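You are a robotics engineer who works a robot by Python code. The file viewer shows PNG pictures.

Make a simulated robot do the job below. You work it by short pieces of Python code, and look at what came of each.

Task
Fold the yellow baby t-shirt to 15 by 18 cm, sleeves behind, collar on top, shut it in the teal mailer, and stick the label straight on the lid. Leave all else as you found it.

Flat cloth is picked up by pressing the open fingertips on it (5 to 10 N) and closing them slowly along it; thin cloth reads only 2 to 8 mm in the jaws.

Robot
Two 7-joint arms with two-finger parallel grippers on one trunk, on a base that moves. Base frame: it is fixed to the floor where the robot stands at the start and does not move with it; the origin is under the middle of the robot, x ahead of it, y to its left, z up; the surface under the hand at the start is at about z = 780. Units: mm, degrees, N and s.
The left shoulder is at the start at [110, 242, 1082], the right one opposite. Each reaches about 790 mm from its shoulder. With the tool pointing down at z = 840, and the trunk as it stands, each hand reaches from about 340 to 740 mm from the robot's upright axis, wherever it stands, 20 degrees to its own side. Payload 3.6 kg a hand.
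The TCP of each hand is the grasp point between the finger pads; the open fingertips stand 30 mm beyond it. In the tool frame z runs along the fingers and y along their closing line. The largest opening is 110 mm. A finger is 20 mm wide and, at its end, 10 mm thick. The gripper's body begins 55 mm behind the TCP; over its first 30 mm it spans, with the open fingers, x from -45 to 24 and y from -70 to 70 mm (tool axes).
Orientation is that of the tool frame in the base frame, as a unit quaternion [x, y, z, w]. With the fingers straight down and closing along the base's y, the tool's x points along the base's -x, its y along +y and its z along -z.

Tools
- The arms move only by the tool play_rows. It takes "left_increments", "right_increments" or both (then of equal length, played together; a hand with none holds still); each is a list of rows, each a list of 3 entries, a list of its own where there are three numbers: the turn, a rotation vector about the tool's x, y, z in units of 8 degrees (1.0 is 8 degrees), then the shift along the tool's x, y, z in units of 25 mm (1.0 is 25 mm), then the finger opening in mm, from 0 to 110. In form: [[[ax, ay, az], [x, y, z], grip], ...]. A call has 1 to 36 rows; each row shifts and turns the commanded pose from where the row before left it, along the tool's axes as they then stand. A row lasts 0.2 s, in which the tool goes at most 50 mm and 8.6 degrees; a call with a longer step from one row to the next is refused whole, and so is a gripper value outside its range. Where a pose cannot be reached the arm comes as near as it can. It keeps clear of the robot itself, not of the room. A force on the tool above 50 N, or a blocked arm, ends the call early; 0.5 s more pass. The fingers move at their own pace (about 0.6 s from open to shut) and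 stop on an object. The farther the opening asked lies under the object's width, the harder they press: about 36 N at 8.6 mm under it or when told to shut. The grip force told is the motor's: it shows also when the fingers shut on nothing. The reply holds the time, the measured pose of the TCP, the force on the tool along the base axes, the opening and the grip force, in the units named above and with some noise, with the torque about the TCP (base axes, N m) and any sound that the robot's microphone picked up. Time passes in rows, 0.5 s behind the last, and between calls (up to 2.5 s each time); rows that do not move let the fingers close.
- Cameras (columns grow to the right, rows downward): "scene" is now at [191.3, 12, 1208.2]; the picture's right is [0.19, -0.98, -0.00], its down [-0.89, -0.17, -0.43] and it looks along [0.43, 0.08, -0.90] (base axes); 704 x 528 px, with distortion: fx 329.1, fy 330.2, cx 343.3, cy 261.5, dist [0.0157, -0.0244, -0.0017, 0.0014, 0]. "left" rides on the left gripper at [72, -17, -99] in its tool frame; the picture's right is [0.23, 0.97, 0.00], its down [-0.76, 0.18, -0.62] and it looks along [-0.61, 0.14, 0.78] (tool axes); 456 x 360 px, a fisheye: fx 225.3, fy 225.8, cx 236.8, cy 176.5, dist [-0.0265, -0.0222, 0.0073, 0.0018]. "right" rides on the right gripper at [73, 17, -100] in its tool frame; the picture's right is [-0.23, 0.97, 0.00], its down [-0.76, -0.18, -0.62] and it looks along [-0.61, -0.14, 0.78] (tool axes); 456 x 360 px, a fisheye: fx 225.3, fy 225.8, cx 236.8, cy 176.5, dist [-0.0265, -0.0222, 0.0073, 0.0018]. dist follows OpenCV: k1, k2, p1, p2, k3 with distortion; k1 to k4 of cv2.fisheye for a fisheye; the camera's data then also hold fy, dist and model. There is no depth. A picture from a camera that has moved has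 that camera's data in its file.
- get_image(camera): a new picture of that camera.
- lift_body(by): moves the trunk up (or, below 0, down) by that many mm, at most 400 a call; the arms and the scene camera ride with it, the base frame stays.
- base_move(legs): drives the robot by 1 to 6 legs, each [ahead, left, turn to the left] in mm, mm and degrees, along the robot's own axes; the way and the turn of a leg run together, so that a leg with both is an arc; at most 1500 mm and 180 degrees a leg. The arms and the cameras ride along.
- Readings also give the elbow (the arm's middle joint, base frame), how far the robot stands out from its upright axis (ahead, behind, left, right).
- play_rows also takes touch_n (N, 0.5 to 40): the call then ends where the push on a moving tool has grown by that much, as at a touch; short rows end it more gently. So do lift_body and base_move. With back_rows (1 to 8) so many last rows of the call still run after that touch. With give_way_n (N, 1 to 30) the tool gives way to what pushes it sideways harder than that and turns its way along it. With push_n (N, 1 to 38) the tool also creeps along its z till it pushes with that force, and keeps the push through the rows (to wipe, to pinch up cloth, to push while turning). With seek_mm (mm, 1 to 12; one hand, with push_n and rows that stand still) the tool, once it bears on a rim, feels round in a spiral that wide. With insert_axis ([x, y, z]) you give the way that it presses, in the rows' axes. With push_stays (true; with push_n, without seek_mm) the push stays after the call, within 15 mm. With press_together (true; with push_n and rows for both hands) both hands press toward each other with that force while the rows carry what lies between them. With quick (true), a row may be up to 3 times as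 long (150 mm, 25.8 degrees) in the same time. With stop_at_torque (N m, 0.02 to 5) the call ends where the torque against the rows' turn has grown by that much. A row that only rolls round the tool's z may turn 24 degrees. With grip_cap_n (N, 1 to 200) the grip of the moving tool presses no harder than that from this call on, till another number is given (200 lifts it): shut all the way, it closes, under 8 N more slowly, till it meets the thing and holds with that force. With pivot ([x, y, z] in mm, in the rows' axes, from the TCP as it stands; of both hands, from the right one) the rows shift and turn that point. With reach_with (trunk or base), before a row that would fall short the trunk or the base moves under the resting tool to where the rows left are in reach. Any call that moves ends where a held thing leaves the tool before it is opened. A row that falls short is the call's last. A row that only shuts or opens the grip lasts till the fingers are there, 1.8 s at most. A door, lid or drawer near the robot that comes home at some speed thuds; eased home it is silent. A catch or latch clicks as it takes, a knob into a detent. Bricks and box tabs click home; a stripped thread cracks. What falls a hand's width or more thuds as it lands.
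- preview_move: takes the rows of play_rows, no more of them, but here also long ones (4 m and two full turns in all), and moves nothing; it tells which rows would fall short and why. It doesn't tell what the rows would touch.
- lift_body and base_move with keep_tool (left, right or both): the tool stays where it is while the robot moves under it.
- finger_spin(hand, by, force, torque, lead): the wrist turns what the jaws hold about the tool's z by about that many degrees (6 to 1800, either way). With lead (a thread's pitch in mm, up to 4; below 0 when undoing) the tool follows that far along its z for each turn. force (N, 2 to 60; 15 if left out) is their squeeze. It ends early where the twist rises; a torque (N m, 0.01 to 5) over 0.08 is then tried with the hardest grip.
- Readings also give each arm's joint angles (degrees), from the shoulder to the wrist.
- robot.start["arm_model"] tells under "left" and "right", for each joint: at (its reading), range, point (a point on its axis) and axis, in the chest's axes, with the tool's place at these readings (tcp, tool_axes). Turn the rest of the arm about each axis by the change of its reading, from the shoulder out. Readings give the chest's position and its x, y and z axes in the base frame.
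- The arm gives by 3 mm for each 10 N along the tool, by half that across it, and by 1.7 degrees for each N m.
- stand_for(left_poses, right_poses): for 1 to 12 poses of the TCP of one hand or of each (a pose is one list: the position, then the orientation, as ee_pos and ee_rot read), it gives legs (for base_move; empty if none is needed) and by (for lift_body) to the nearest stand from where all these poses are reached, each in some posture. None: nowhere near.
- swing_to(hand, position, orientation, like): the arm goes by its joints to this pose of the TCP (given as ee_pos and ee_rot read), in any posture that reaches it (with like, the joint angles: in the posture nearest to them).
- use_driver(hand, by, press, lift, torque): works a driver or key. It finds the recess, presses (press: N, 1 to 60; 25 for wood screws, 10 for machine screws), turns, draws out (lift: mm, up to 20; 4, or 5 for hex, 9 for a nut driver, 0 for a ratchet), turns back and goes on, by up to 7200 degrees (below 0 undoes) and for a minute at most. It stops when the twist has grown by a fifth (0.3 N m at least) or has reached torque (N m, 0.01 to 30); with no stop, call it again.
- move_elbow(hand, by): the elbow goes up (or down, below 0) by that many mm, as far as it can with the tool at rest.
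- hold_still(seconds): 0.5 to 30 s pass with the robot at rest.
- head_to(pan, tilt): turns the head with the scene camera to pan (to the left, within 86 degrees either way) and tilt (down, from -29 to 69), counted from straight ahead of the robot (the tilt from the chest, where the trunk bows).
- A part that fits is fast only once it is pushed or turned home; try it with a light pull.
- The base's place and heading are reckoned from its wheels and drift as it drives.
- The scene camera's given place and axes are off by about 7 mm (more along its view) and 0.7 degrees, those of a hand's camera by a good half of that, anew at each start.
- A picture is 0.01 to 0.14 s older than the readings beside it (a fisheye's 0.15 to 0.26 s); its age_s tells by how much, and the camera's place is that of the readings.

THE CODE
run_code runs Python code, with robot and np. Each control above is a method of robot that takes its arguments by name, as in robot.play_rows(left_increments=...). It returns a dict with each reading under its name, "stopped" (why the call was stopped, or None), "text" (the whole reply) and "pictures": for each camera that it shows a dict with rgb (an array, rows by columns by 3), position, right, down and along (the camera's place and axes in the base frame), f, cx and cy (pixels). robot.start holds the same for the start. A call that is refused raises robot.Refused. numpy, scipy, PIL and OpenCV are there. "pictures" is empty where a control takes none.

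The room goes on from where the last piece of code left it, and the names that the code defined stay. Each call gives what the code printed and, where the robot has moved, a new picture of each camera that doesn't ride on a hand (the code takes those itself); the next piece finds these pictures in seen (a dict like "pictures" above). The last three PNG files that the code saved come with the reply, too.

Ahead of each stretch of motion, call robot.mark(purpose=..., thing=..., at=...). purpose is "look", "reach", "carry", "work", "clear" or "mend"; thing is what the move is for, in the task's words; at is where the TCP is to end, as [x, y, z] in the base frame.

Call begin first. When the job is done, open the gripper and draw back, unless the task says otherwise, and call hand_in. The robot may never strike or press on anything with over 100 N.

Request:
begin()

```text
The code runs in /workdir/runs/start0.
time: 0.0
left_ee_pos: [490.2, 175.5, 957.7]
left_ee_rot: [-0.002, 1.0, 0.004, 0.001]
left_wrist_force: [0.0, 0.0, 0.0]
left_ft_torque: [0.0, 0.0, 0.0]
left_grip_width: 109.9
left_gripper_force: 0.1
left_joint angles: [110.9, 42.2, -85.5, 110.3, 137.8, -119.5, 109.5]
left_elbow: [358.9, 430.0, 1112.0]
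right_ee_pos: [376.2, -165.8, 1009.0]
right_ee_rot: [-0.003, 1.0, -0.001, 0.001]
right_wrist_force: [0.0, 0.0, 0.0]
right_ft_torque: [0.0, 0.0, 0.0]
right_grip_width: 109.9
right_gripper_force: 0.0
right_joint angles: [117.7, 46.1, -78.2, 131.6, -112.0, 123.6, -135.2]
right_elbow: [338.8, -447.0, 1142.0]
trunk travel left (down, up): [-200.0, 563.0]
robot x, y, heading: [1.5, -0.7, 0.1]
stands out: [540.0, 270.0, 490.0, 510.0]
chest position: [91.1, 0.1, 1086.8]
chest axes: [[0.9677, 0.0, -0.2519], [0.0, 1.0, 0.0], [0.2519, 0.0, 0.9677]]
head pan, tilt: [10.7, 64.3]
at 0 s; pictures: scene
```

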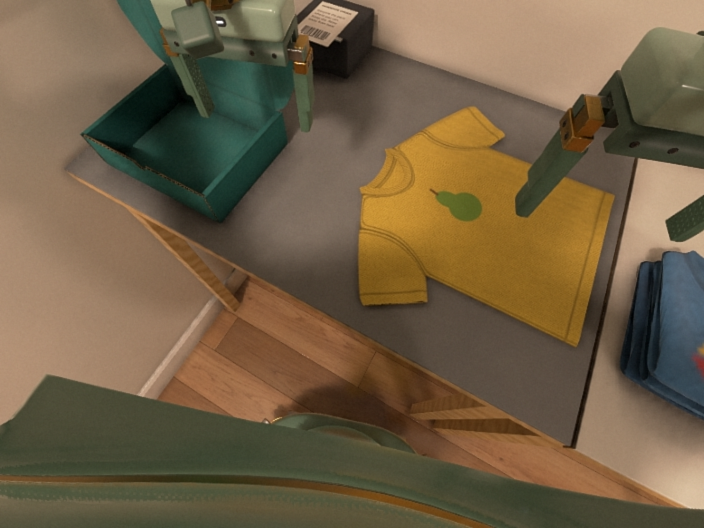

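```python
import numpy as np, cv2, os
from PIL import Image
print(robot.start.keys())
print(robot.start['text'])
print(robot.start['arm_model'])
pics={}
for c in ['scene','left','right']:
    r=robot.get_image(camera=c)
    p=r['pictures'][c]
    pics[c]=p
    print({k:v for k,v in p.items() if k!='rgb'})
    im=Image.fromarray(p['rgb'])
    im.resize((im.width*2,im.height*2),Image.LANCZOS).save(f'{c}0.png')
print(os.getcwd(), os.listdir('.'))
```

```text
dict_keys(['stopped', 'text', 'time', 'left_ee_pos', 'left_ee_rot', 'left_wrist_force', 'left_ft_torque', 'left_grip_width', 'left_gripper_force', 'left_joint angles', 'left_elbow', 'right_ee_pos', 'right_ee_rot', 'right_wrist_force', 'right_ft_torque', 'right_grip_width', 'right_gripper_force', 'right_joint angles', 'right_elbow', 'trunk travel left (down, up)', 'robot x, y, heading', 'stands out', 'chest position', 'chest axes', 'head pan, tilt', 'pictures', 'arm_model'])
time: 0.0
left_ee_pos: [490.2, 175.5, 957.7]
left_ee_rot: [-0.002, 1.0, 0.004, 0.001]
left_wrist_force: [0.0, 0.0, 0.0]
left_ft_torque: [0.0, 0.0, 0.0]
left_grip_width: 109.9
left_gripper_force: 0.1
left_joint angles: [110.9, 42.2, -85.5, 110.3, 137.8, -119.5, 109.5]
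left_elbow: [358.9, 430.0, 1112.0]
right_ee_pos: [376.2, -165.8, 1009.0]
right_ee_rot: [-0.003, 1.0, -0.001, 0.001]
right_wrist_force: [0.0, 0.0, 0.0]
right_ft_torque: [0.0, 0.0, 0.0]
right_grip_width: 109.9
right_gripper_force: 0.0
right_joint angles: [117.7, 46.1, -78.2, 131.6, -112.0, 123.6, -135.2]
right_elbow: [338.8, -447.0, 1142.0]
trunk travel left (down, up): [-200.0, 563.0]
robot x, y, heading: [1.5, -0.7, 0.1]
stands out: [540.0, 270.0, 490.0, 510.0]
chest position: [91.1, 0.1, 1086.8]
chest axes: [[0.9677, 0.0, -0.2519], [0.0, 1.0, 0.0], [0.2519, 0.0, 0.9677]]
head pan, tilt: [10.7, 64.3]
{'left': {'at': [110.89, 42.24, -85.53, 110.34, 137.82, -119.48, 109.48], 'range': [[-66.0, 170.0], [-23.0, 147.0], [-147.0, 147.0], [2.0, 144.0], [-164.0, 164.0], [-164.0, 164.0], [-172.0, 172.0]], 'point': [[19.3, 173.7, 0.1], [19.3, 241.7, 0.1], [84.0, 304.6, 24.9], [252.5, 429.9, 91.7], [307.0, 355.5, 120.6], [369.7, 174.2, 160.0], [383.7, 174.6, 106.8]], 'axis': [[0.0, -1.0, 0.0], [-0.3571, 0.0, 0.9341], [-0.6915, -0.6722, -0.2644], [0.405, -0.0577, -0.9125], [-0.3205, 0.9257, -0.2008], [-0.9181, 0.2827, 0.2779], [-0.2541, -0.0065, 0.9672]], 'slides': [False, False, False, False, False, False, False], 'tcp': [418.0, 175.4, -23.8], 'tool_axes': [[-0.9672, -0.0034, -0.2541], [-0.005, 1.0, 0.0054], [0.2541, 0.0065, -0.9672]]}, 'right': {'at': [117.7, 46.15, -78.21, 131.6, -111.96, 123.62, -135.18], 'range': [[-66.0, 170.0], [-23.0, 147.0], [-147.0, 147.0], [2.0, 144.0], [-164.0, 164.0], [-164.0, 164.0], [-172.0, 172.0]], 'point': [[19.3, -173.7, 0.1], [19.3, -241.7, 0.1], [76.6, -309.2, 30.3], [226.0, -446.9, 115.6], [248.6, -358.7, 147.9], [246.5, -165.6, 180.5], [260.5, -165.6, 127.3]], 'axis': [[0.0, -1.0, 0.0], [0.4654, 0.0, -0.8851], [0.6132, -0.7211, 0.3224], [-0.586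, -0.1415, 0.7979], [-0.0109, 0.9859, 0.1669], [-0.4664, 0.6105, -0.6402], [0.254, -0.0009, -0.9672]], 'slides': [False, False, False, False, False, False, False], 'tcp': [294.8, -165.7, -3.2], 'tool_axes': [[-0.9672, -0.0055, -0.254], [-0.0051, 1.0, -0.0022], [0.254, -0.0009, -0.9672]]}}
{'position': array([ 191.3,   12. , 1208.2]), 'right': array([ 1.851e-01, -9.827e-01, -1.000e-04]), 'down': array([-0.8855, -0.1667, -0.4336]), 'along': array([ 0.4261,  0.0804, -0.9011]), 'f': 329.1, 'cx': 343.3, 'cy': 261.5, 'fy': 330.2, 'dist': array([ 0.0157, -0.0244, -0.0017,  0.0014,  0.    ]), 'model': 'radial', 'age_s': 0.044}
{'position': array([ 417.7,  157.1, 1056.1]), 'right': array([-0.2318,  0.9727,  0.0067]), 'down': array([0.7598, 0.1767, 0.6257]), 'along': array([ 0.6075,  0.1501, -0.7801]), 'f': 225.3, 'cx': 236.8, 'cy': 176.5, 'fy': 225.8, 'dist': array([-0.0265, -0.0222,  0.0073,  0.0018]), 'model': 'fisheye', 'age_s': 0.216}
{'position': array([ 302.4, -148.3, 1109.8]), 'right': array([ 0.2206,  0.9754, -0.    ]), 'down': array([ 0.7618, -0.1723,  0.6244]), 'along': array([ 0.6091, -0.1378, -0.7811]), 'f': 225.3, 'cx': 236.8, 'cy': 176.5, 'fy': 225.8, 'dist': array([-0.0265, -0.0222,  0.0073,  0.0018]), 'model': 'fisheye', 'age_s': 0.175}
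/workdir/runs/start0 ['now.json', '.link', 'left0.png', '.new', '.mark', '.shown', 'right0.png', 'scene0.png', 'printed.txt', 'pics']
at 0 s; pictures: scene0.png, left0.png, right0.png
```

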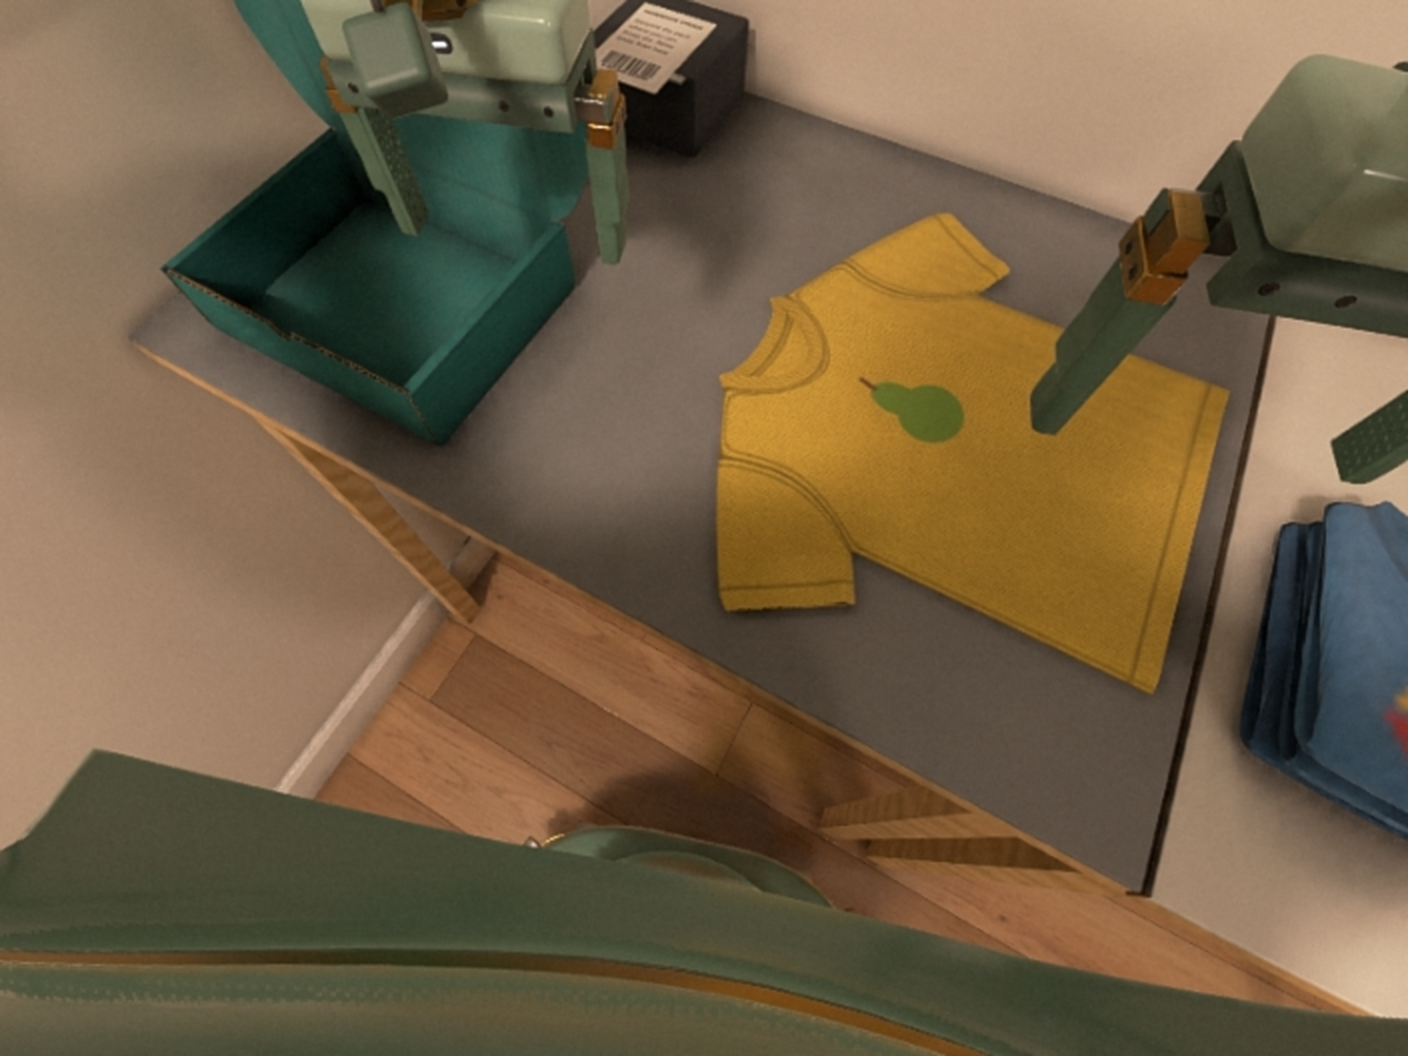

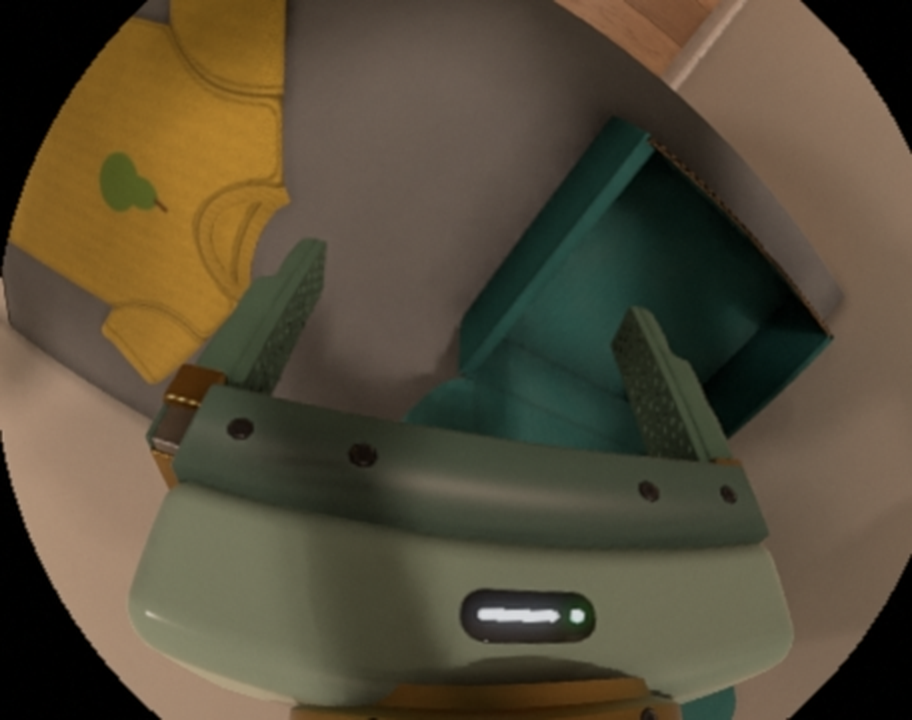

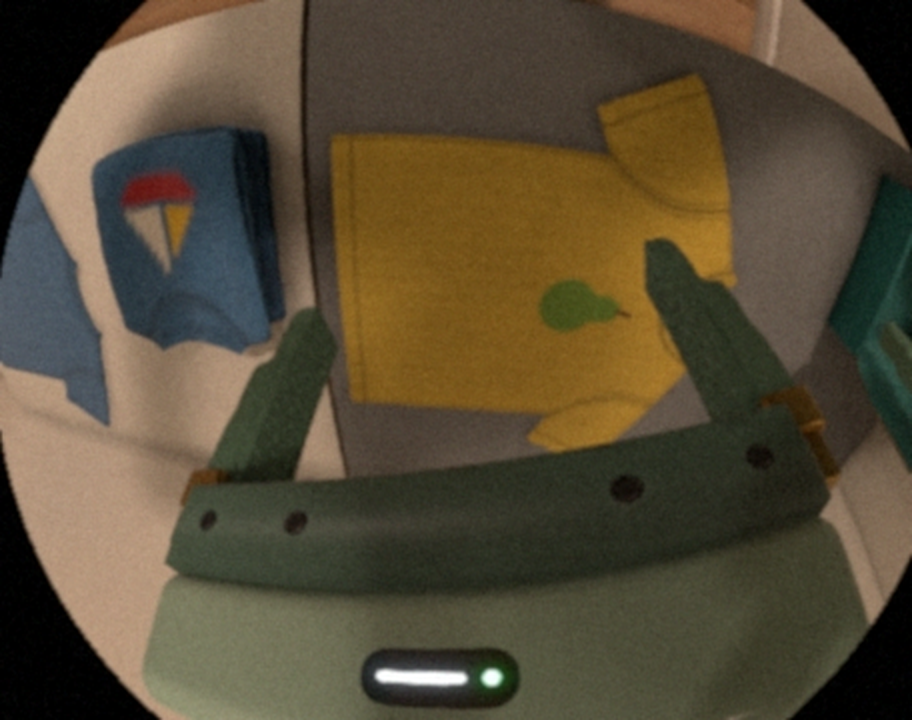

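```python
from scipy.spatial.transform import Rotation as Rot
def cam_R(p):
    R=np.stack([p['right'],p['down'],p['along']],1).astype(float)
    U,S,Vt=np.linalg.svd(R); return U@Vt
def project(p,X):
    X=np.asarray(X,float); sh=X.shape[:-1]
    Xc=(X.reshape(-1,3)-p['position'])@cam_R(p)
    d=p['dist']
    if p['model']=='fisheye':
        r=np.hypot(Xc[:,0],Xc[:,1]); th=np.arctan2(r,Xc[:,2])
        td=th*(1+d[0]*th**2+d[1]*th**4+d[2]*th**6+d[3]*th**8)
        s=td/np.maximum(r,1e-9); x=Xc[:,0]*s; y=Xc[:,1]*s
        bad=th>1.35
    else:
        a=Xc[:,0]/Xc[:,2]; b=Xc[:,1]/Xc[:,2]; r2=a*a+b*b
        k=1+d[0]*r2+d[1]*r2**2+d[4]*r2**3
        x=a*k+2*d[2]*a*b+d[3]*(r2+2*a*a); y=b*k+d[2]*(r2+2*b*b)+2*d[3]*a*b
        bad=(Xc[:,2]<=0)|(r2>2.6)
    uv=np.stack([p['f']*x+p['cx'],p['fy']*y+p['cy']],1); uv[bad]=-1000
    return uv.reshape(*sh,2)
def ray(p,uv):
    K=np.array([[p['f'],0,p['cx']],[0,p['fy'],p['cy']],[0,0,1]])
    uv=np.asarray(uv,float).reshape(-1,1,2)
    if p['model']=='fisheye':
        n=cv2.fisheye.undistortPoints(uv,K,np.array(p['dist'],float))
    else:
        n=cv2.undistortPointsIter(uv,K,np.array(p['dist'],float),None,None,(cv2.TERM_CRITERIA_COUNT,50,0))
    n=n.reshape(-1,2); d=np.c_[n,np.ones(len(n))]@cam_R(p).T
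    return d/np.linalg.norm(d,axis=1,keepdims=True)
def onz(p,uv,z):
    d=ray(p,uv); t=(z-p['position'][2])/d[:,2]
    return p['position']+d*t[:,None]
def tri(obs):
    A=np.zeros((3,3));b=np.zeros(3)
    for p,uv in obs:
        d=ray(p,uv)[0]; M=np.eye(3)-np.outer(d,d); A+=M; b+=M@p['position']
    X=np.linalg.solve(A,b)
    return X,[np.round(project(p,X)-np.array(uv),1) for p,uv in obs]
def topdown(p,z,xr=(150,900),yr=(-600,600),s=1.2,fn=None,grid=50):
    xs=np.arange(xr[1],xr[0],-1/s); ys=np.arange(yr[1],yr[0],-1/s)
    X,Y=np.meshgrid(xs,ys,indexing='ij')
    uv=project(p,np.stack([X,Y,np.full_like(X,z)],-1)).astype(np.float32)
    im=cv2.remap(p['rgb'],uv[...,0],uv[...,1],cv2.INTER_CUBIC)
    im=np.ascontiguousarray(im)
    if grid:
        ov=im.copy()
        for x in range(int(np.ceil(xr[0]/grid))*grid,int(xr[1]),grid):
            r=int(round((xr[1]-x)*s)); cv2.line(ov,(0,r),(im.shape[1],r),(255,255,255),1); cv2.putText(im,str(x),(2,r-2),0,0.4,(255,255,255),1);cv2.putText(ov,str(x),(2,r-2),0,0.4,(255,255,255),1)
        for y in range(int(np.ceil(yr[0]/grid))*grid,int(yr[1]),grid):
            c=int(round((yr[1]-y)*s)); cv2.line(ov,(c,0),(c,im.shape[0]),(255,255,255),1); cv2.putText(im,str(y),(c+2,12),0,0.4,(255,255,255),1);cv2.putText(ov,str(y),(c+2,12),0,0.4,(255,255,255),1)
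        im=cv2.addWeighted(im,0.75,ov,0.25,0)
    if fn: Image.fromarray(im).save(fn)
    return im
def crop(p,box,k,fn,gam=1.0):
    a=p['rgb']
    if gam!=1: a=(255*(a/255.)**gam).astype(np.uint8)
    im=Image.fromarray(a).crop(box); im=im.resize((im.width*k,im.height*k),Image.BICUBIC); im.save(fn)
P0=dict(pics)
topdown(P0['scene'],780,fn='td_s.png');topdown(P0['left'],780,fn='td_l.png');topdown(P0['right'],780,fn='td_r.png')
```

```text
at 0 s; pictures: td_s.png, td_l.png, td_r.png
```

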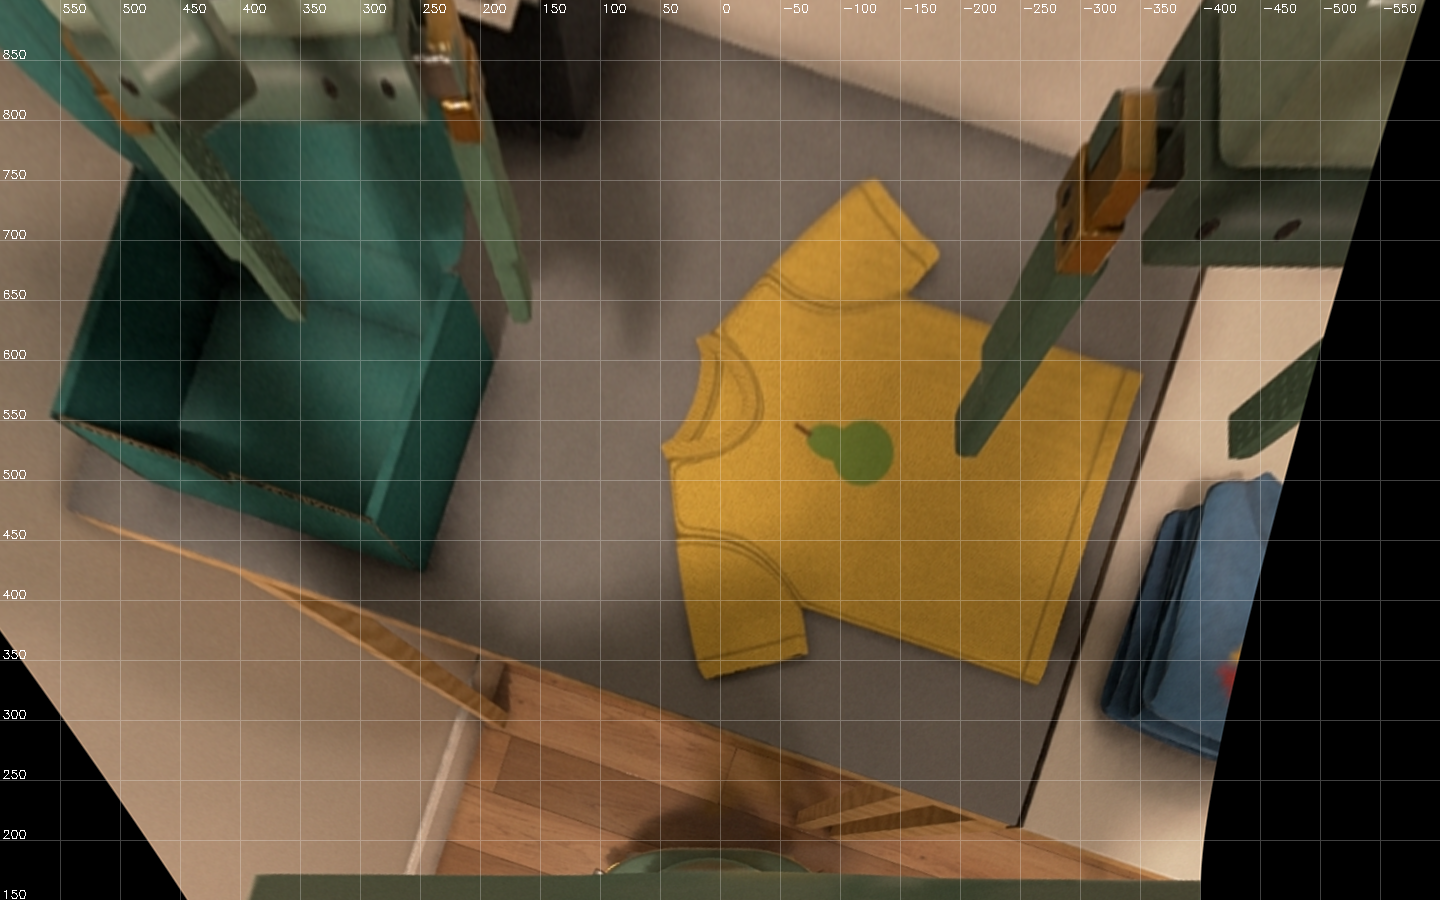

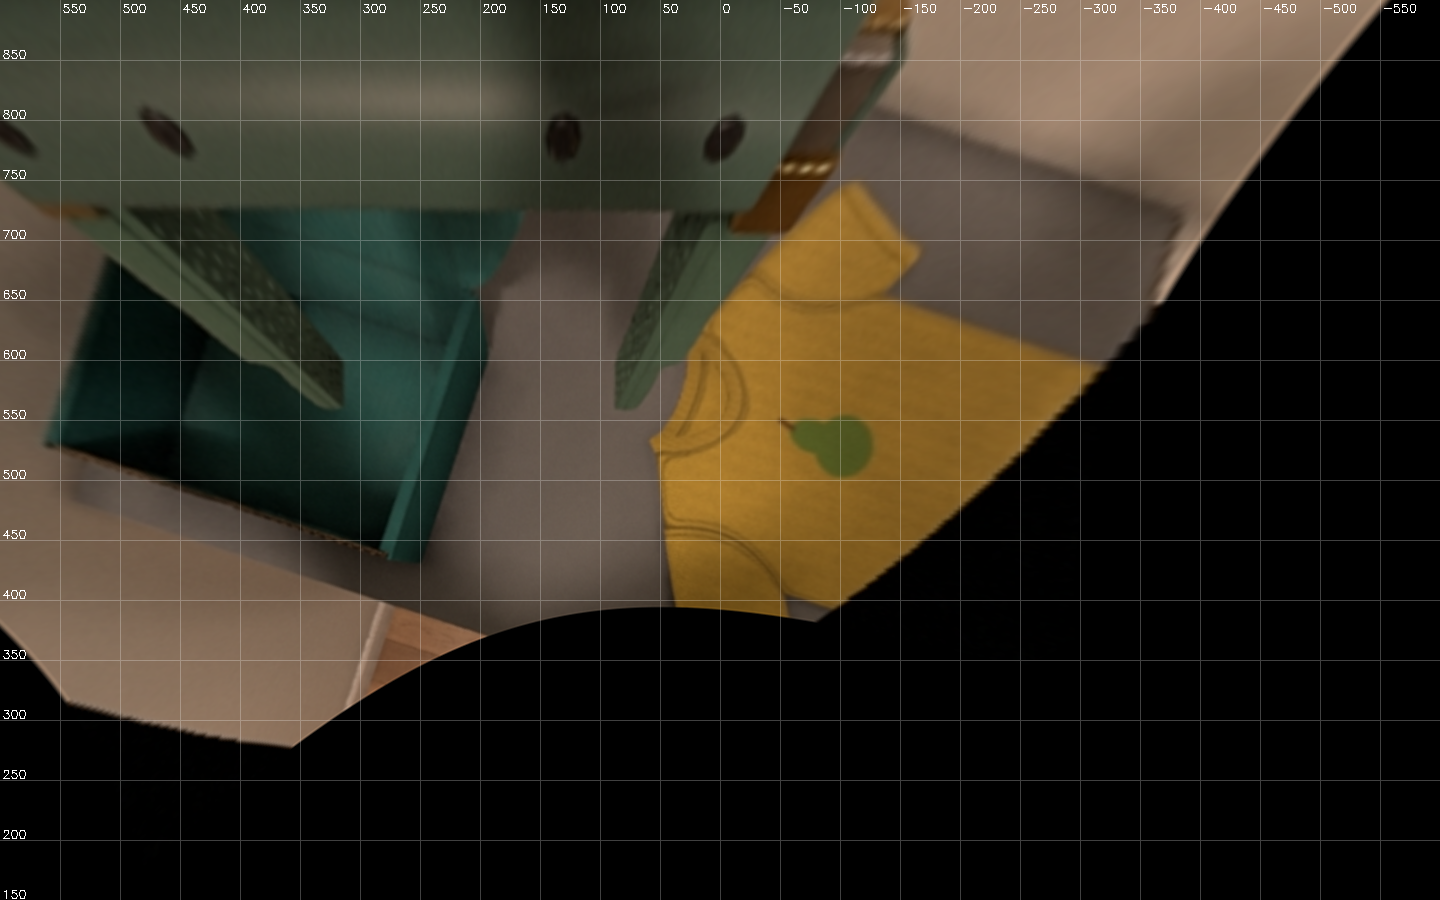

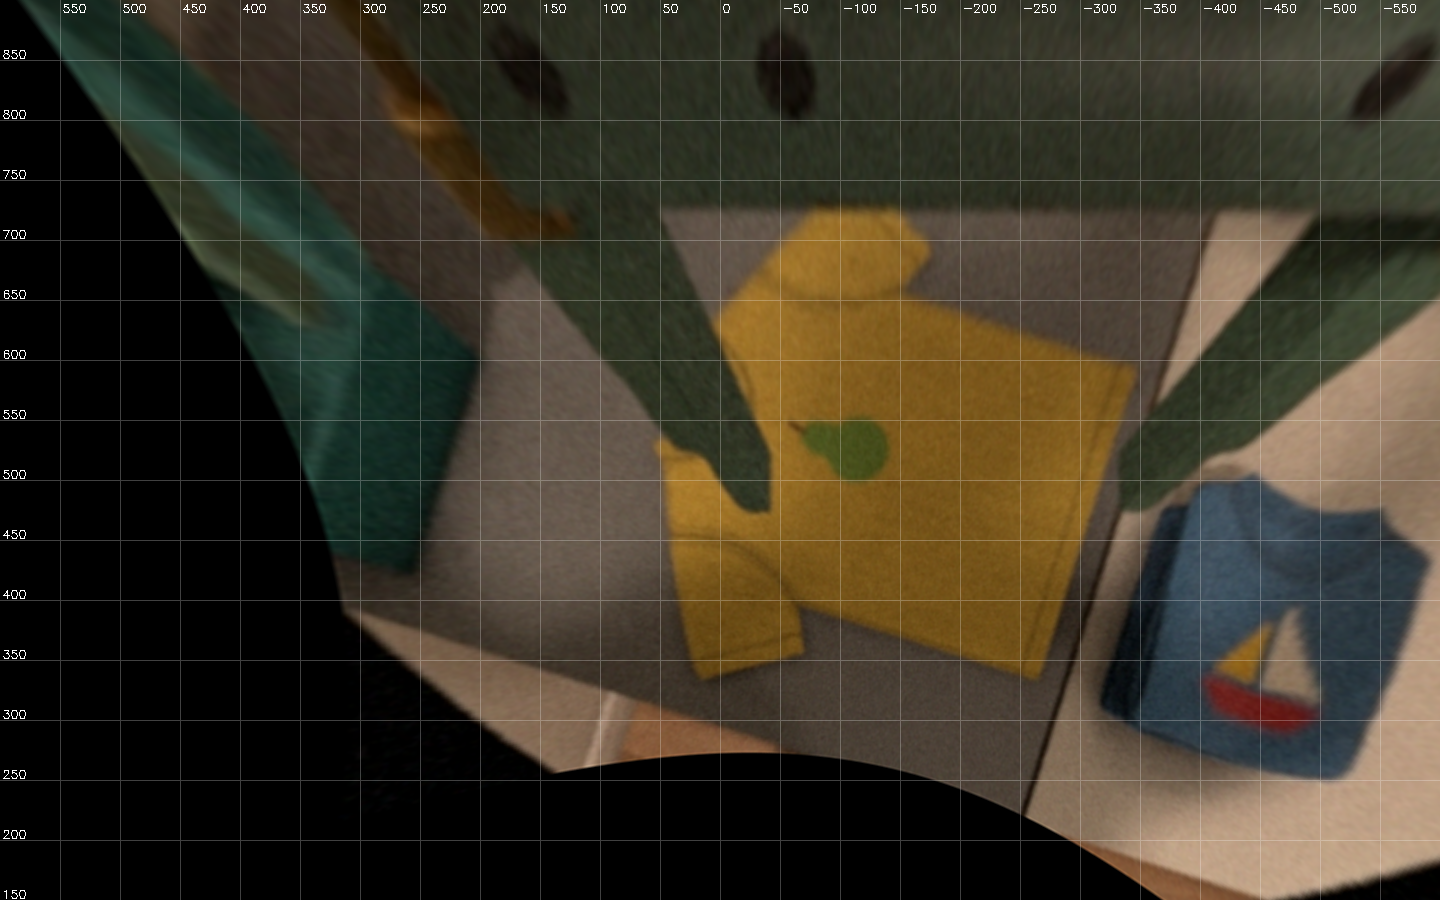

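```python
crop(P0['scene'],(60,0,400,240),4,'c1.png',0.7)
crop(P0['scene'],(340,90,640,360),4,'c2.png',0.9)
crop(P0['left'],(190,40,440,240),5,'c3.png',0.6)
```

```text
at 0 s; pictures: c1.png, c2.png, c3.png
```

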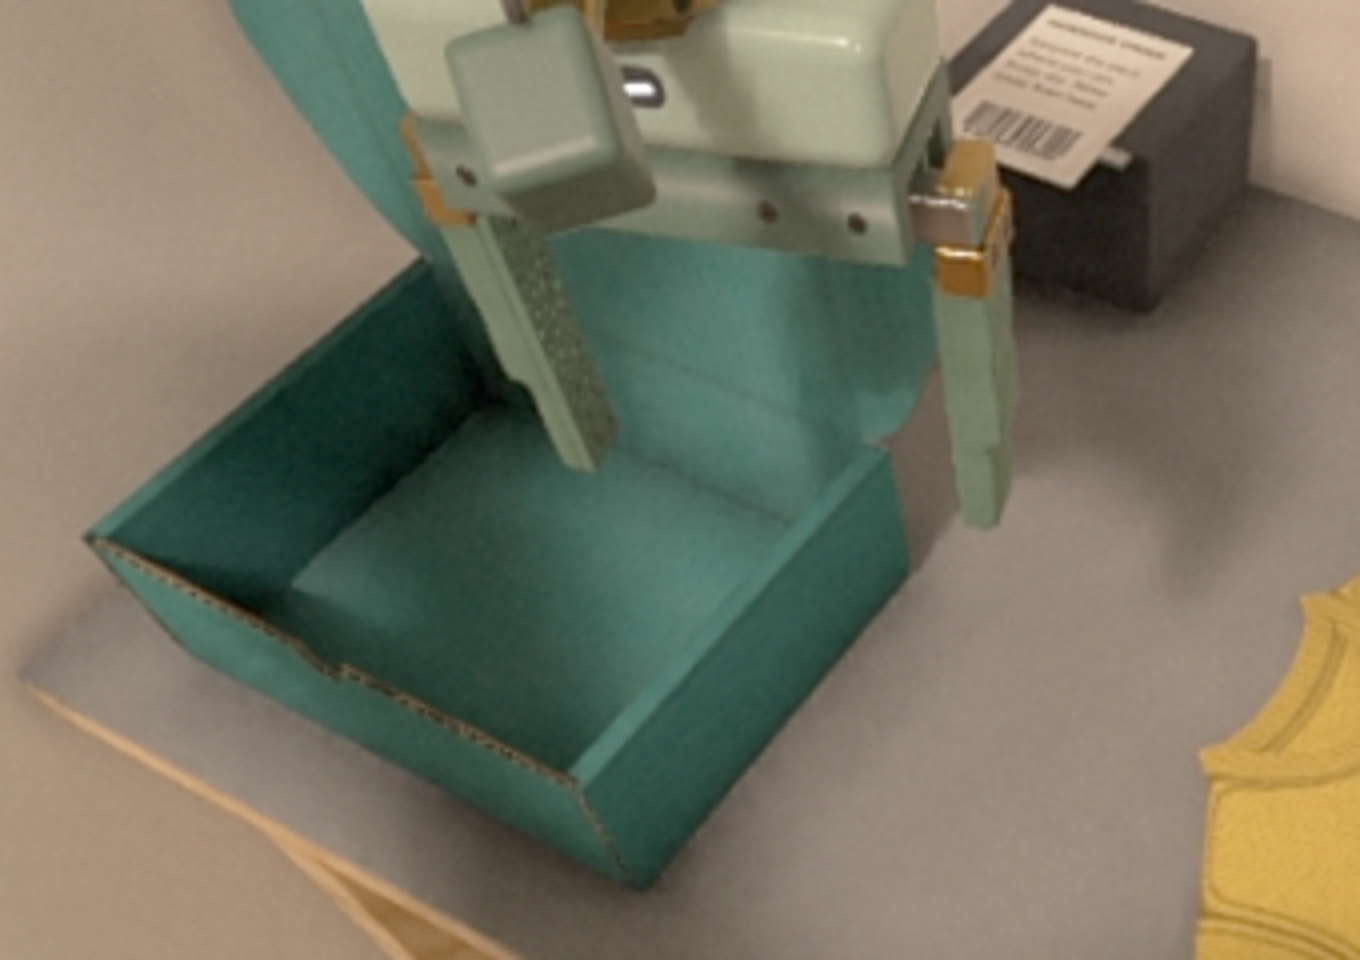

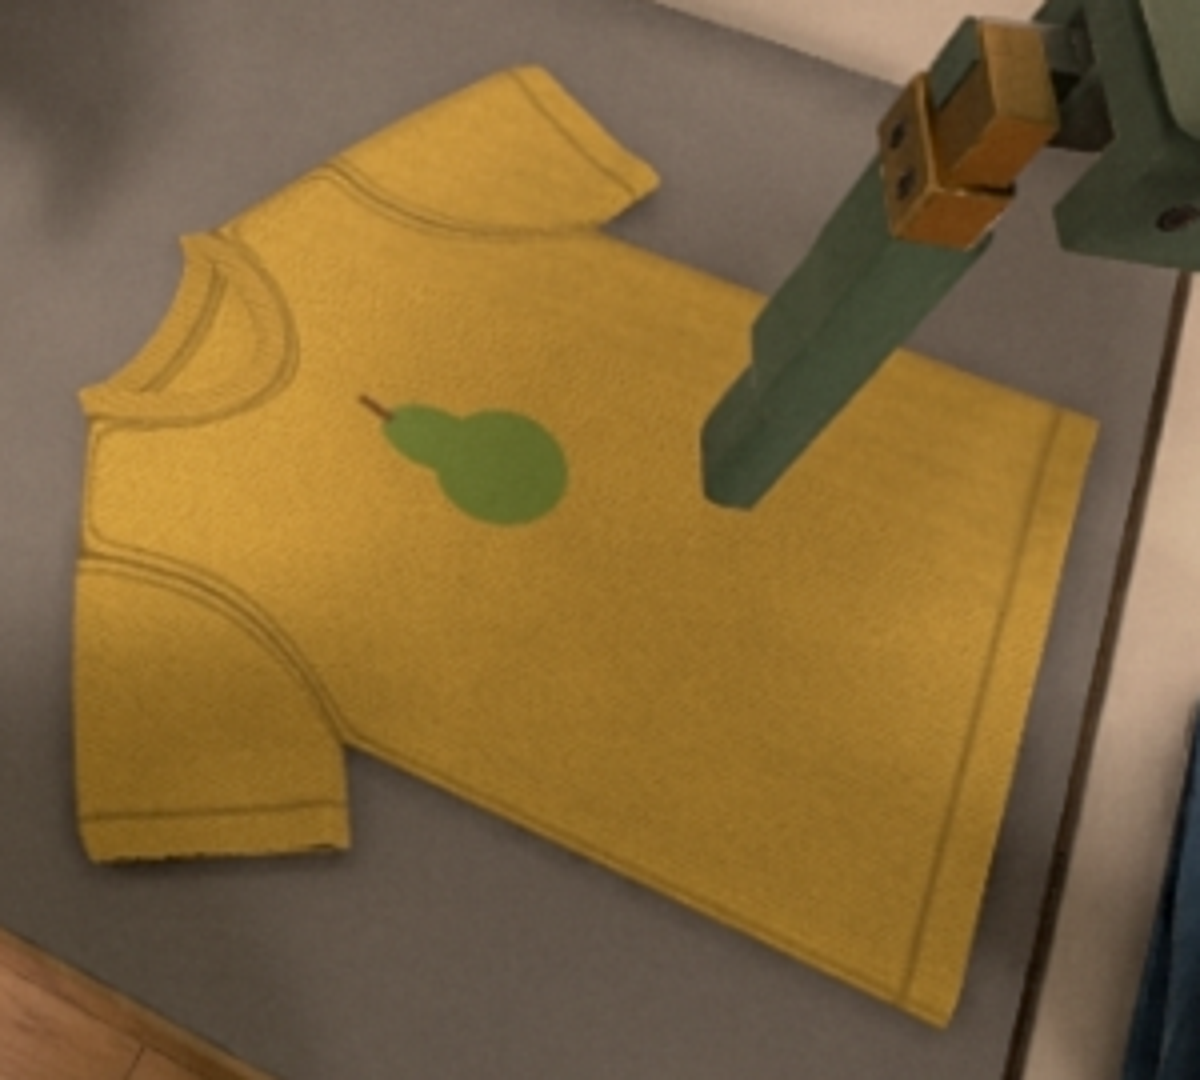

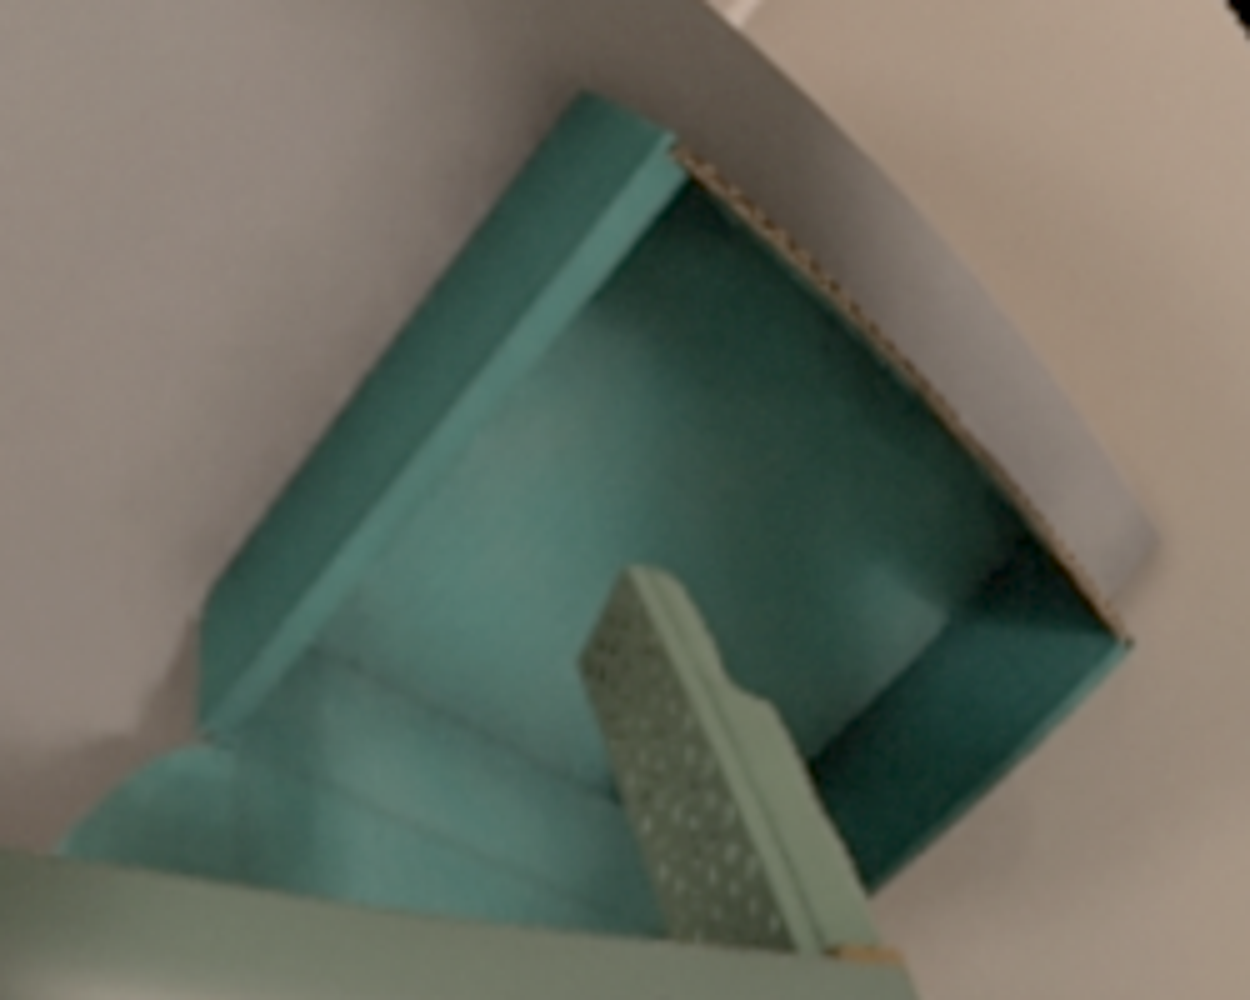

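```python
ANG=np.radians(-18.3)
U=np.array([np.cos(ANG),np.sin(ANG),0]);V=np.array([-np.sin(ANG),np.cos(ANG),0]);Z=np.array([0,0,1.])
TB=np.stack([U,V,Z],1)
def W(u,v=None,z=None):
    a=np.asarray(u,float) if v is None else np.array([u,v,z],float)
    return a@TB.T
def T(X): return np.asarray(X,float)@TB
def tdt(p,z,ur=(250,850),vr=(-250,700),s=1.5,fn=None,grid=50,gam=1.0):
    us=np.arange(ur[1],ur[0],-1/s); vs=np.arange(vr[1],vr[0],-1/s)
    A,B=np.meshgrid(us,vs,indexing='ij')
    uv=project(p,W(np.stack([A,B,np.full_like(A,z)],-1))).astype(np.float32)
    a=p['rgb']
    if gam!=1: a=(255*(a/255.)**gam).astype(np.uint8)
    im=np.ascontiguousarray(cv2.remap(a,uv[...,0],uv[...,1],cv2.INTER_CUBIC))
    if grid:
        ov=im.copy()
        for x in range(int(np.ceil(ur[0]/grid))*grid,int(ur[1]),grid):
            r=int(round((ur[1]-x)*s)); cv2.line(ov,(0,r),(im.shape[1],r),(255,255,255),1)
            for q in (im,ov): cv2.putText(q,str(x),(2,r-2),0,0.4,(255,255,255),1)
        for y in range(int(np.ceil(vr[0]/grid))*grid,int(vr[1]),grid):
            c=int(round((vr[1]-y)*s)); cv2.line(ov,(c,0),(c,im.shape[0]),(255,255,255),1)
            for q in (im,ov): cv2.putText(q,str(y),(c+2,12),0,0.4,(255,255,255),1)
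        im=cv2.addWeighted(im,0.75,ov,0.25,0)
    if fn: Image.fromarray(im).save(fn)
    return im
np.set_printoptions(precision=1,suppress=True,linewidth=160)
S=P0['scene'];L=P0['left']
c2=lambda x,y:(340+x/4-0.5,90+y/4-0.5)
pts={'neckN':(80,393),'neckF':(181,238),'shN':(79,560),'shF':(335,160),'cuffN1':(90,862),'cuffN2':(351,848),'pitN':(347,742),'hemN':(948,1027),'hemF':(1099,423),'pitF':(603,227),'cuffF2':(661,181),'cuffF1':(537,66),'stem':(362,398)}
for k,v in pts.items(): print(k,T(onz(S,c2(*v),782))[0])
c1=lambda x,y:(60+x/4-0.5,y/4-0.5); c3=lambda x,y:(190+x/5-0.5,40+y/5-0.5)
for n,a,b in [('FTR',(577,780),(672,143)),('FTL',(88,540),(1130,645)),('BTR',(887,447),(203,735)),('FBR',(645,888),(585,92)),('BBR',(910,570),(203,612))]:
    X,e=tri([(S,c1(*a)),(L,c3(*b))]); print(n,T(X),e)
tdt(S,782,(280,800),(-220,280),2,'a.png');tdt(P0['right'],782,(280,800),(-220,280),2,'b.png',gam=0.7)
```

```text
neckN [484.5 211.6 782. ]
neckF [577.9 211.9 782. ]
shN [415.5 175.6 782. ]
shF [651.5 172.2 782. ]
cuffN1 [312.6 117.2 782. ]
cuffN2 [359.8  42.2 782. ]
pitN [395.3  58.5 782. ]
hemN [ 396.2 -147.4  782. ]
hemF [ 666.3 -148.8  782. ]
pitF [670.4  56.2 782. ]
cuffF2 [708.4  42.4 782. ]
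cuffF1 [750.9 114.  782. ]
stem [536.7 111.6 782. ]
FTR [330.8 376.5 836.2] [array([0.7, 0.1]), array([0.8, 0.1])]
FTL [330.7 628.6 827.2] [array([0.6, 0.6]), array([0.4, 0.5])]
BTR [520.7 377.4 831.6] [array([-0.7,  0.8]), array([-0.9,  0.9])]
FBR [330.7 377.5 767.1] [array([-0.2,  0. ]), array([-0.2, -0. ])]
BBR [527.  381.5 761.4] [array([ 0.2, -0.2]), array([ 0.2, -0.2])]
at 0 s; pictures: a.png, b.png
```

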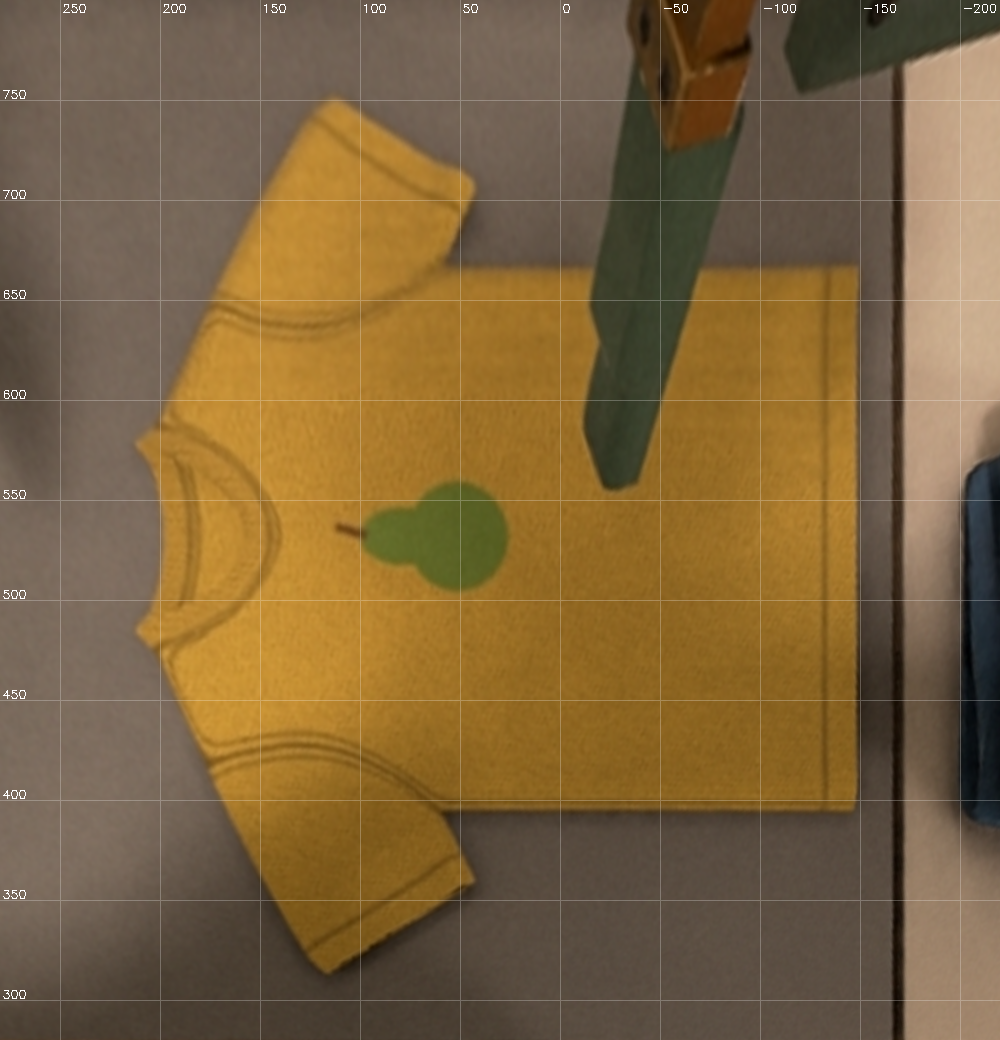

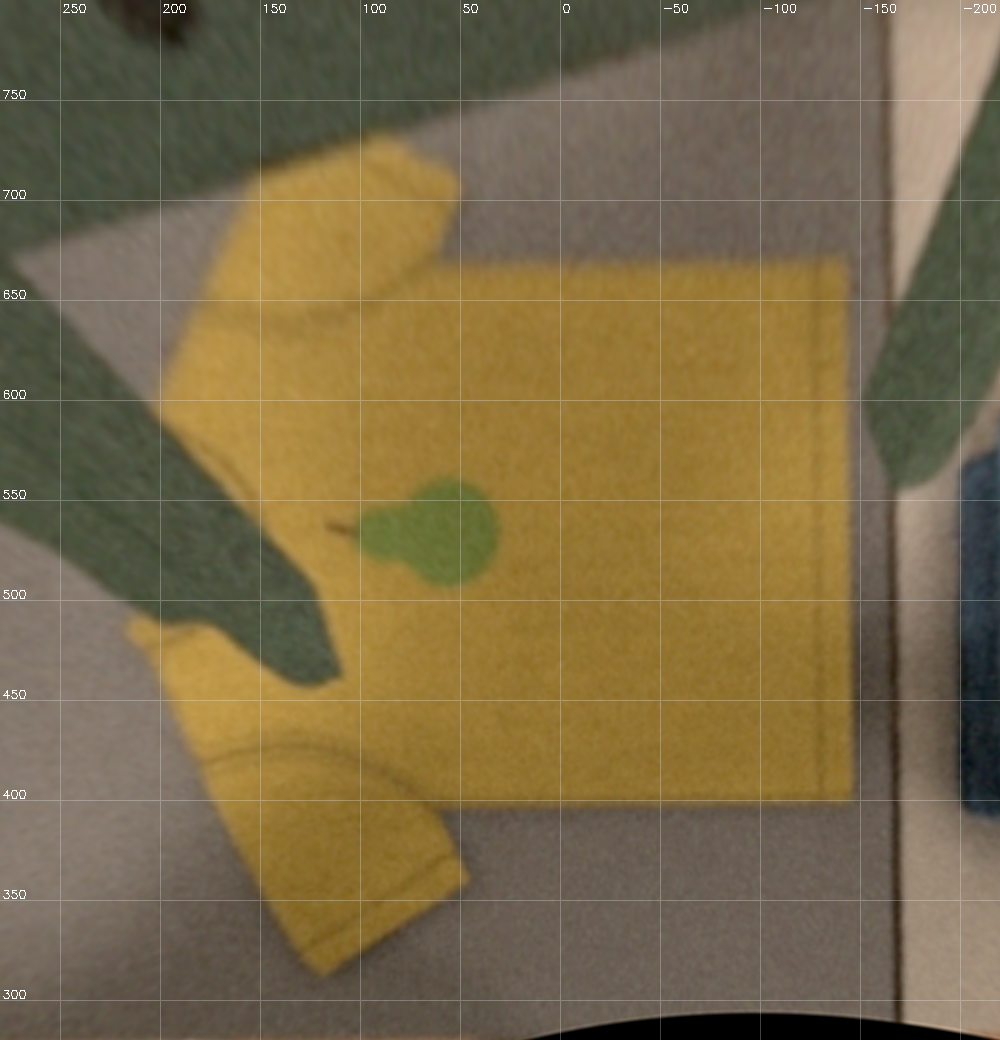

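```python
from scipy.interpolate import PchipInterpolator, CubicHermiteSpline
ST={'r':robot.start}
def upd(r):
    if 'left_ee_pos' in r: ST['r']=r
    return r
def pose(h):
    r=ST['r']; return np.array(r[h+'_ee_pos'],float), Rot.from_quat(r[h+'_ee_rot']).as_matrix()
def grip(h): return float(ST['r'][h+'_grip_width'])
def RT(zd,xd):
    "tool rotation from finger direction and camera side, both in table axes"
    z=W(zd); z/=np.linalg.norm(z); x=W(xd); x=x-z*(x@z); x/=np.linalg.norm(x)
    return np.stack([x,np.cross(z,x),z],1)
def herm(ts,Y):
    Y=np.asarray(Y,float); ts=np.asarray(ts,float)
    d=PchipInterpolator(ts,Y).derivative()(ts); d[0]=0; d[-1]=0
    return CubicHermiteSpline(ts,Y,d)
GC={'left':110.,'right':110.}
def path(h,wps,start=None,g0=None,off=0.):
    "wps: (row, point in table axes (TCP + off along tool z), R, grip)"
    p0,R0=start if start is not None else pose(h)
    g0=GC[h] if g0 is None else g0
    ts=[0]+[w[0] for w in wps]
    P=herm(ts,[T(p0+off*R0[:,2])]+[np.array(w[1],float) for w in wps])
    Rs=[R0]+[w[2] for w in wps]
    Rm=Rs[len(Rs)//2]
    RV=herm(ts,[Rot.from_matrix(R@Rm.T).as_rotvec() for R in Rs])
    G=[g0]+[w[3] for w in wps]
    out=[]
    for t in range(1,ts[-1]+1):
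        R=Rot.from_rotvec(RV(t)).as_matrix()@Rm
        out.append((W(P(t))-off*R[:,2],R,float(np.interp(t,ts,G))))
    # no finger steps under 3 mm
    last=g0; o2=[]
    for i,(p,R,g) in enumerate(out):
        fut=[q[2] for q in out[i:]]
        tgt=next((x for j,x in enumerate(fut) if j==len(fut)-1 or abs(fut[j+1]-x)<1e-9 or (j>0 and (fut[j+1]-x)*(x-fut[j-1])<0)),g)
        if abs(g-last)>=3.2:
            last=tgt if abs(tgt-g)<3.2 else g
        o2.append((p,R,last))
    return o2
def rows(ps,start):
    p,R=start; out=[]
    for q,Q,g in ps:
        out.append([(np.degrees(Rot.from_matrix(R.T@Q).as_rotvec())/8).tolist(),(R.T@(q-p)/25).tolist(),float(np.clip(g,0,110))]); p,R=q,Q
    return out
def stats(rw): return 'n %d max %.1f mm %.1f deg'%(len(rw),max(np.linalg.norm(r[1]) for r in rw)*25,max(np.linalg.norm(r[0]) for r in rw)*8)
def brief(r):
    print('t',r.get('time'),'stopped:',r['stopped'])
    for h in ('left','right'):
        p,R=pose(h)
        print(h,'tcp',T(p),'tip',T(p+30*R[:,2]),'z',np.round(T(R[:,2]),2).tolist(),'x',np.round(T(R[:,0]),2).tolist(),'F',T(r[h+'_wrist_force']),'w',r[h+'_grip_width'],'gf',r[h+'_gripper_force'],'q',r[h+'_joint angles'],'elb',T(r[h+'_elbow']))
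    known=('time','left_','right_','trunk','robot x','stands','chest','head')
    for l in r['text'].split('\n'):
        if not l.startswith(known): print('>>',l)
def play(l=None,r=None,**kw):
    a={}
    if l is not None: a['left_increments']=rows(l,pose('left'))
    if r is not None: a['right_increments']=rows(r,pose('right'))
    for k in a: print(k,stats(a[k]))
    res=upd(robot.play_rows(**a,**kw))
    if l is not None: GC['left']=l[-1][2]
    if r is not None: GC['right']=r[-1][2]
    brief(res); return res
def prev(l=None,r=None,step=1):
    a={}
    def sub(x): 
        y=x[step-1::step]
        return y if len(x)%step==0 else y+[x[-1]]
    if l is not None: a['left_increments']=rows(sub(l),pose('left'))
    if r is not None: a['right_increments']=rows(sub(r),pose('right'))
    res=robot.preview_move(**a); print(res['text']); return res
def tilt(a,b=0): 
    "fingers down, leaning so that they point a deg ahead (+u) and b deg left (+v)"
    d=np.array([np.tan(np.radians(a)),np.tan(np.radians(b)),-1.]); return d/np.linalg.norm(d)
for xl,xr in [((0,1,0),(0,1,0)),((0,-1,0),(0,-1,0))]:
    ps={}
    for h,v,xd in (('left',176,xl),('right',-132,xr)):
        R0=RT(tilt(0),xd);R1=RT(tilt(35),xd)
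        ps[h]=path(h,[(20,(609.5,v,790),R0,44),(36,(700,v+40,1075),R1,44),(52,(420,v+40,795),R1,44)],off=30)
    prev(ps['left'],ps['right'],2); print('----')
```

```text
right hand would fall short: row 23, 24, 25, 26 (row 23: joint 4, 5 at its end (1 is at the shoulder); short by 25.0 mm and 0.0 degrees; the last pose is in reach with the trunk moved by 100.0 mm; with reach_with the robot looks for a place from which the rows are in reach)
----
right hand would fall short: row 6, 7, 8, 9, 10, 11, 12, 13, 14, 15, 16, 17, 18, 19, 20, 21, 22, 23, 24, 25, 26 (row 6: joint 3, 7 at its end (1 is at the shoulder); short by 42.0 mm and 10.0 degrees; the last pose is in reach with the trunk moved by 100.0 mm; with reach_with the robot looks for a place from which the rows are in reach)
----
at 0 s; pictures: scene
```

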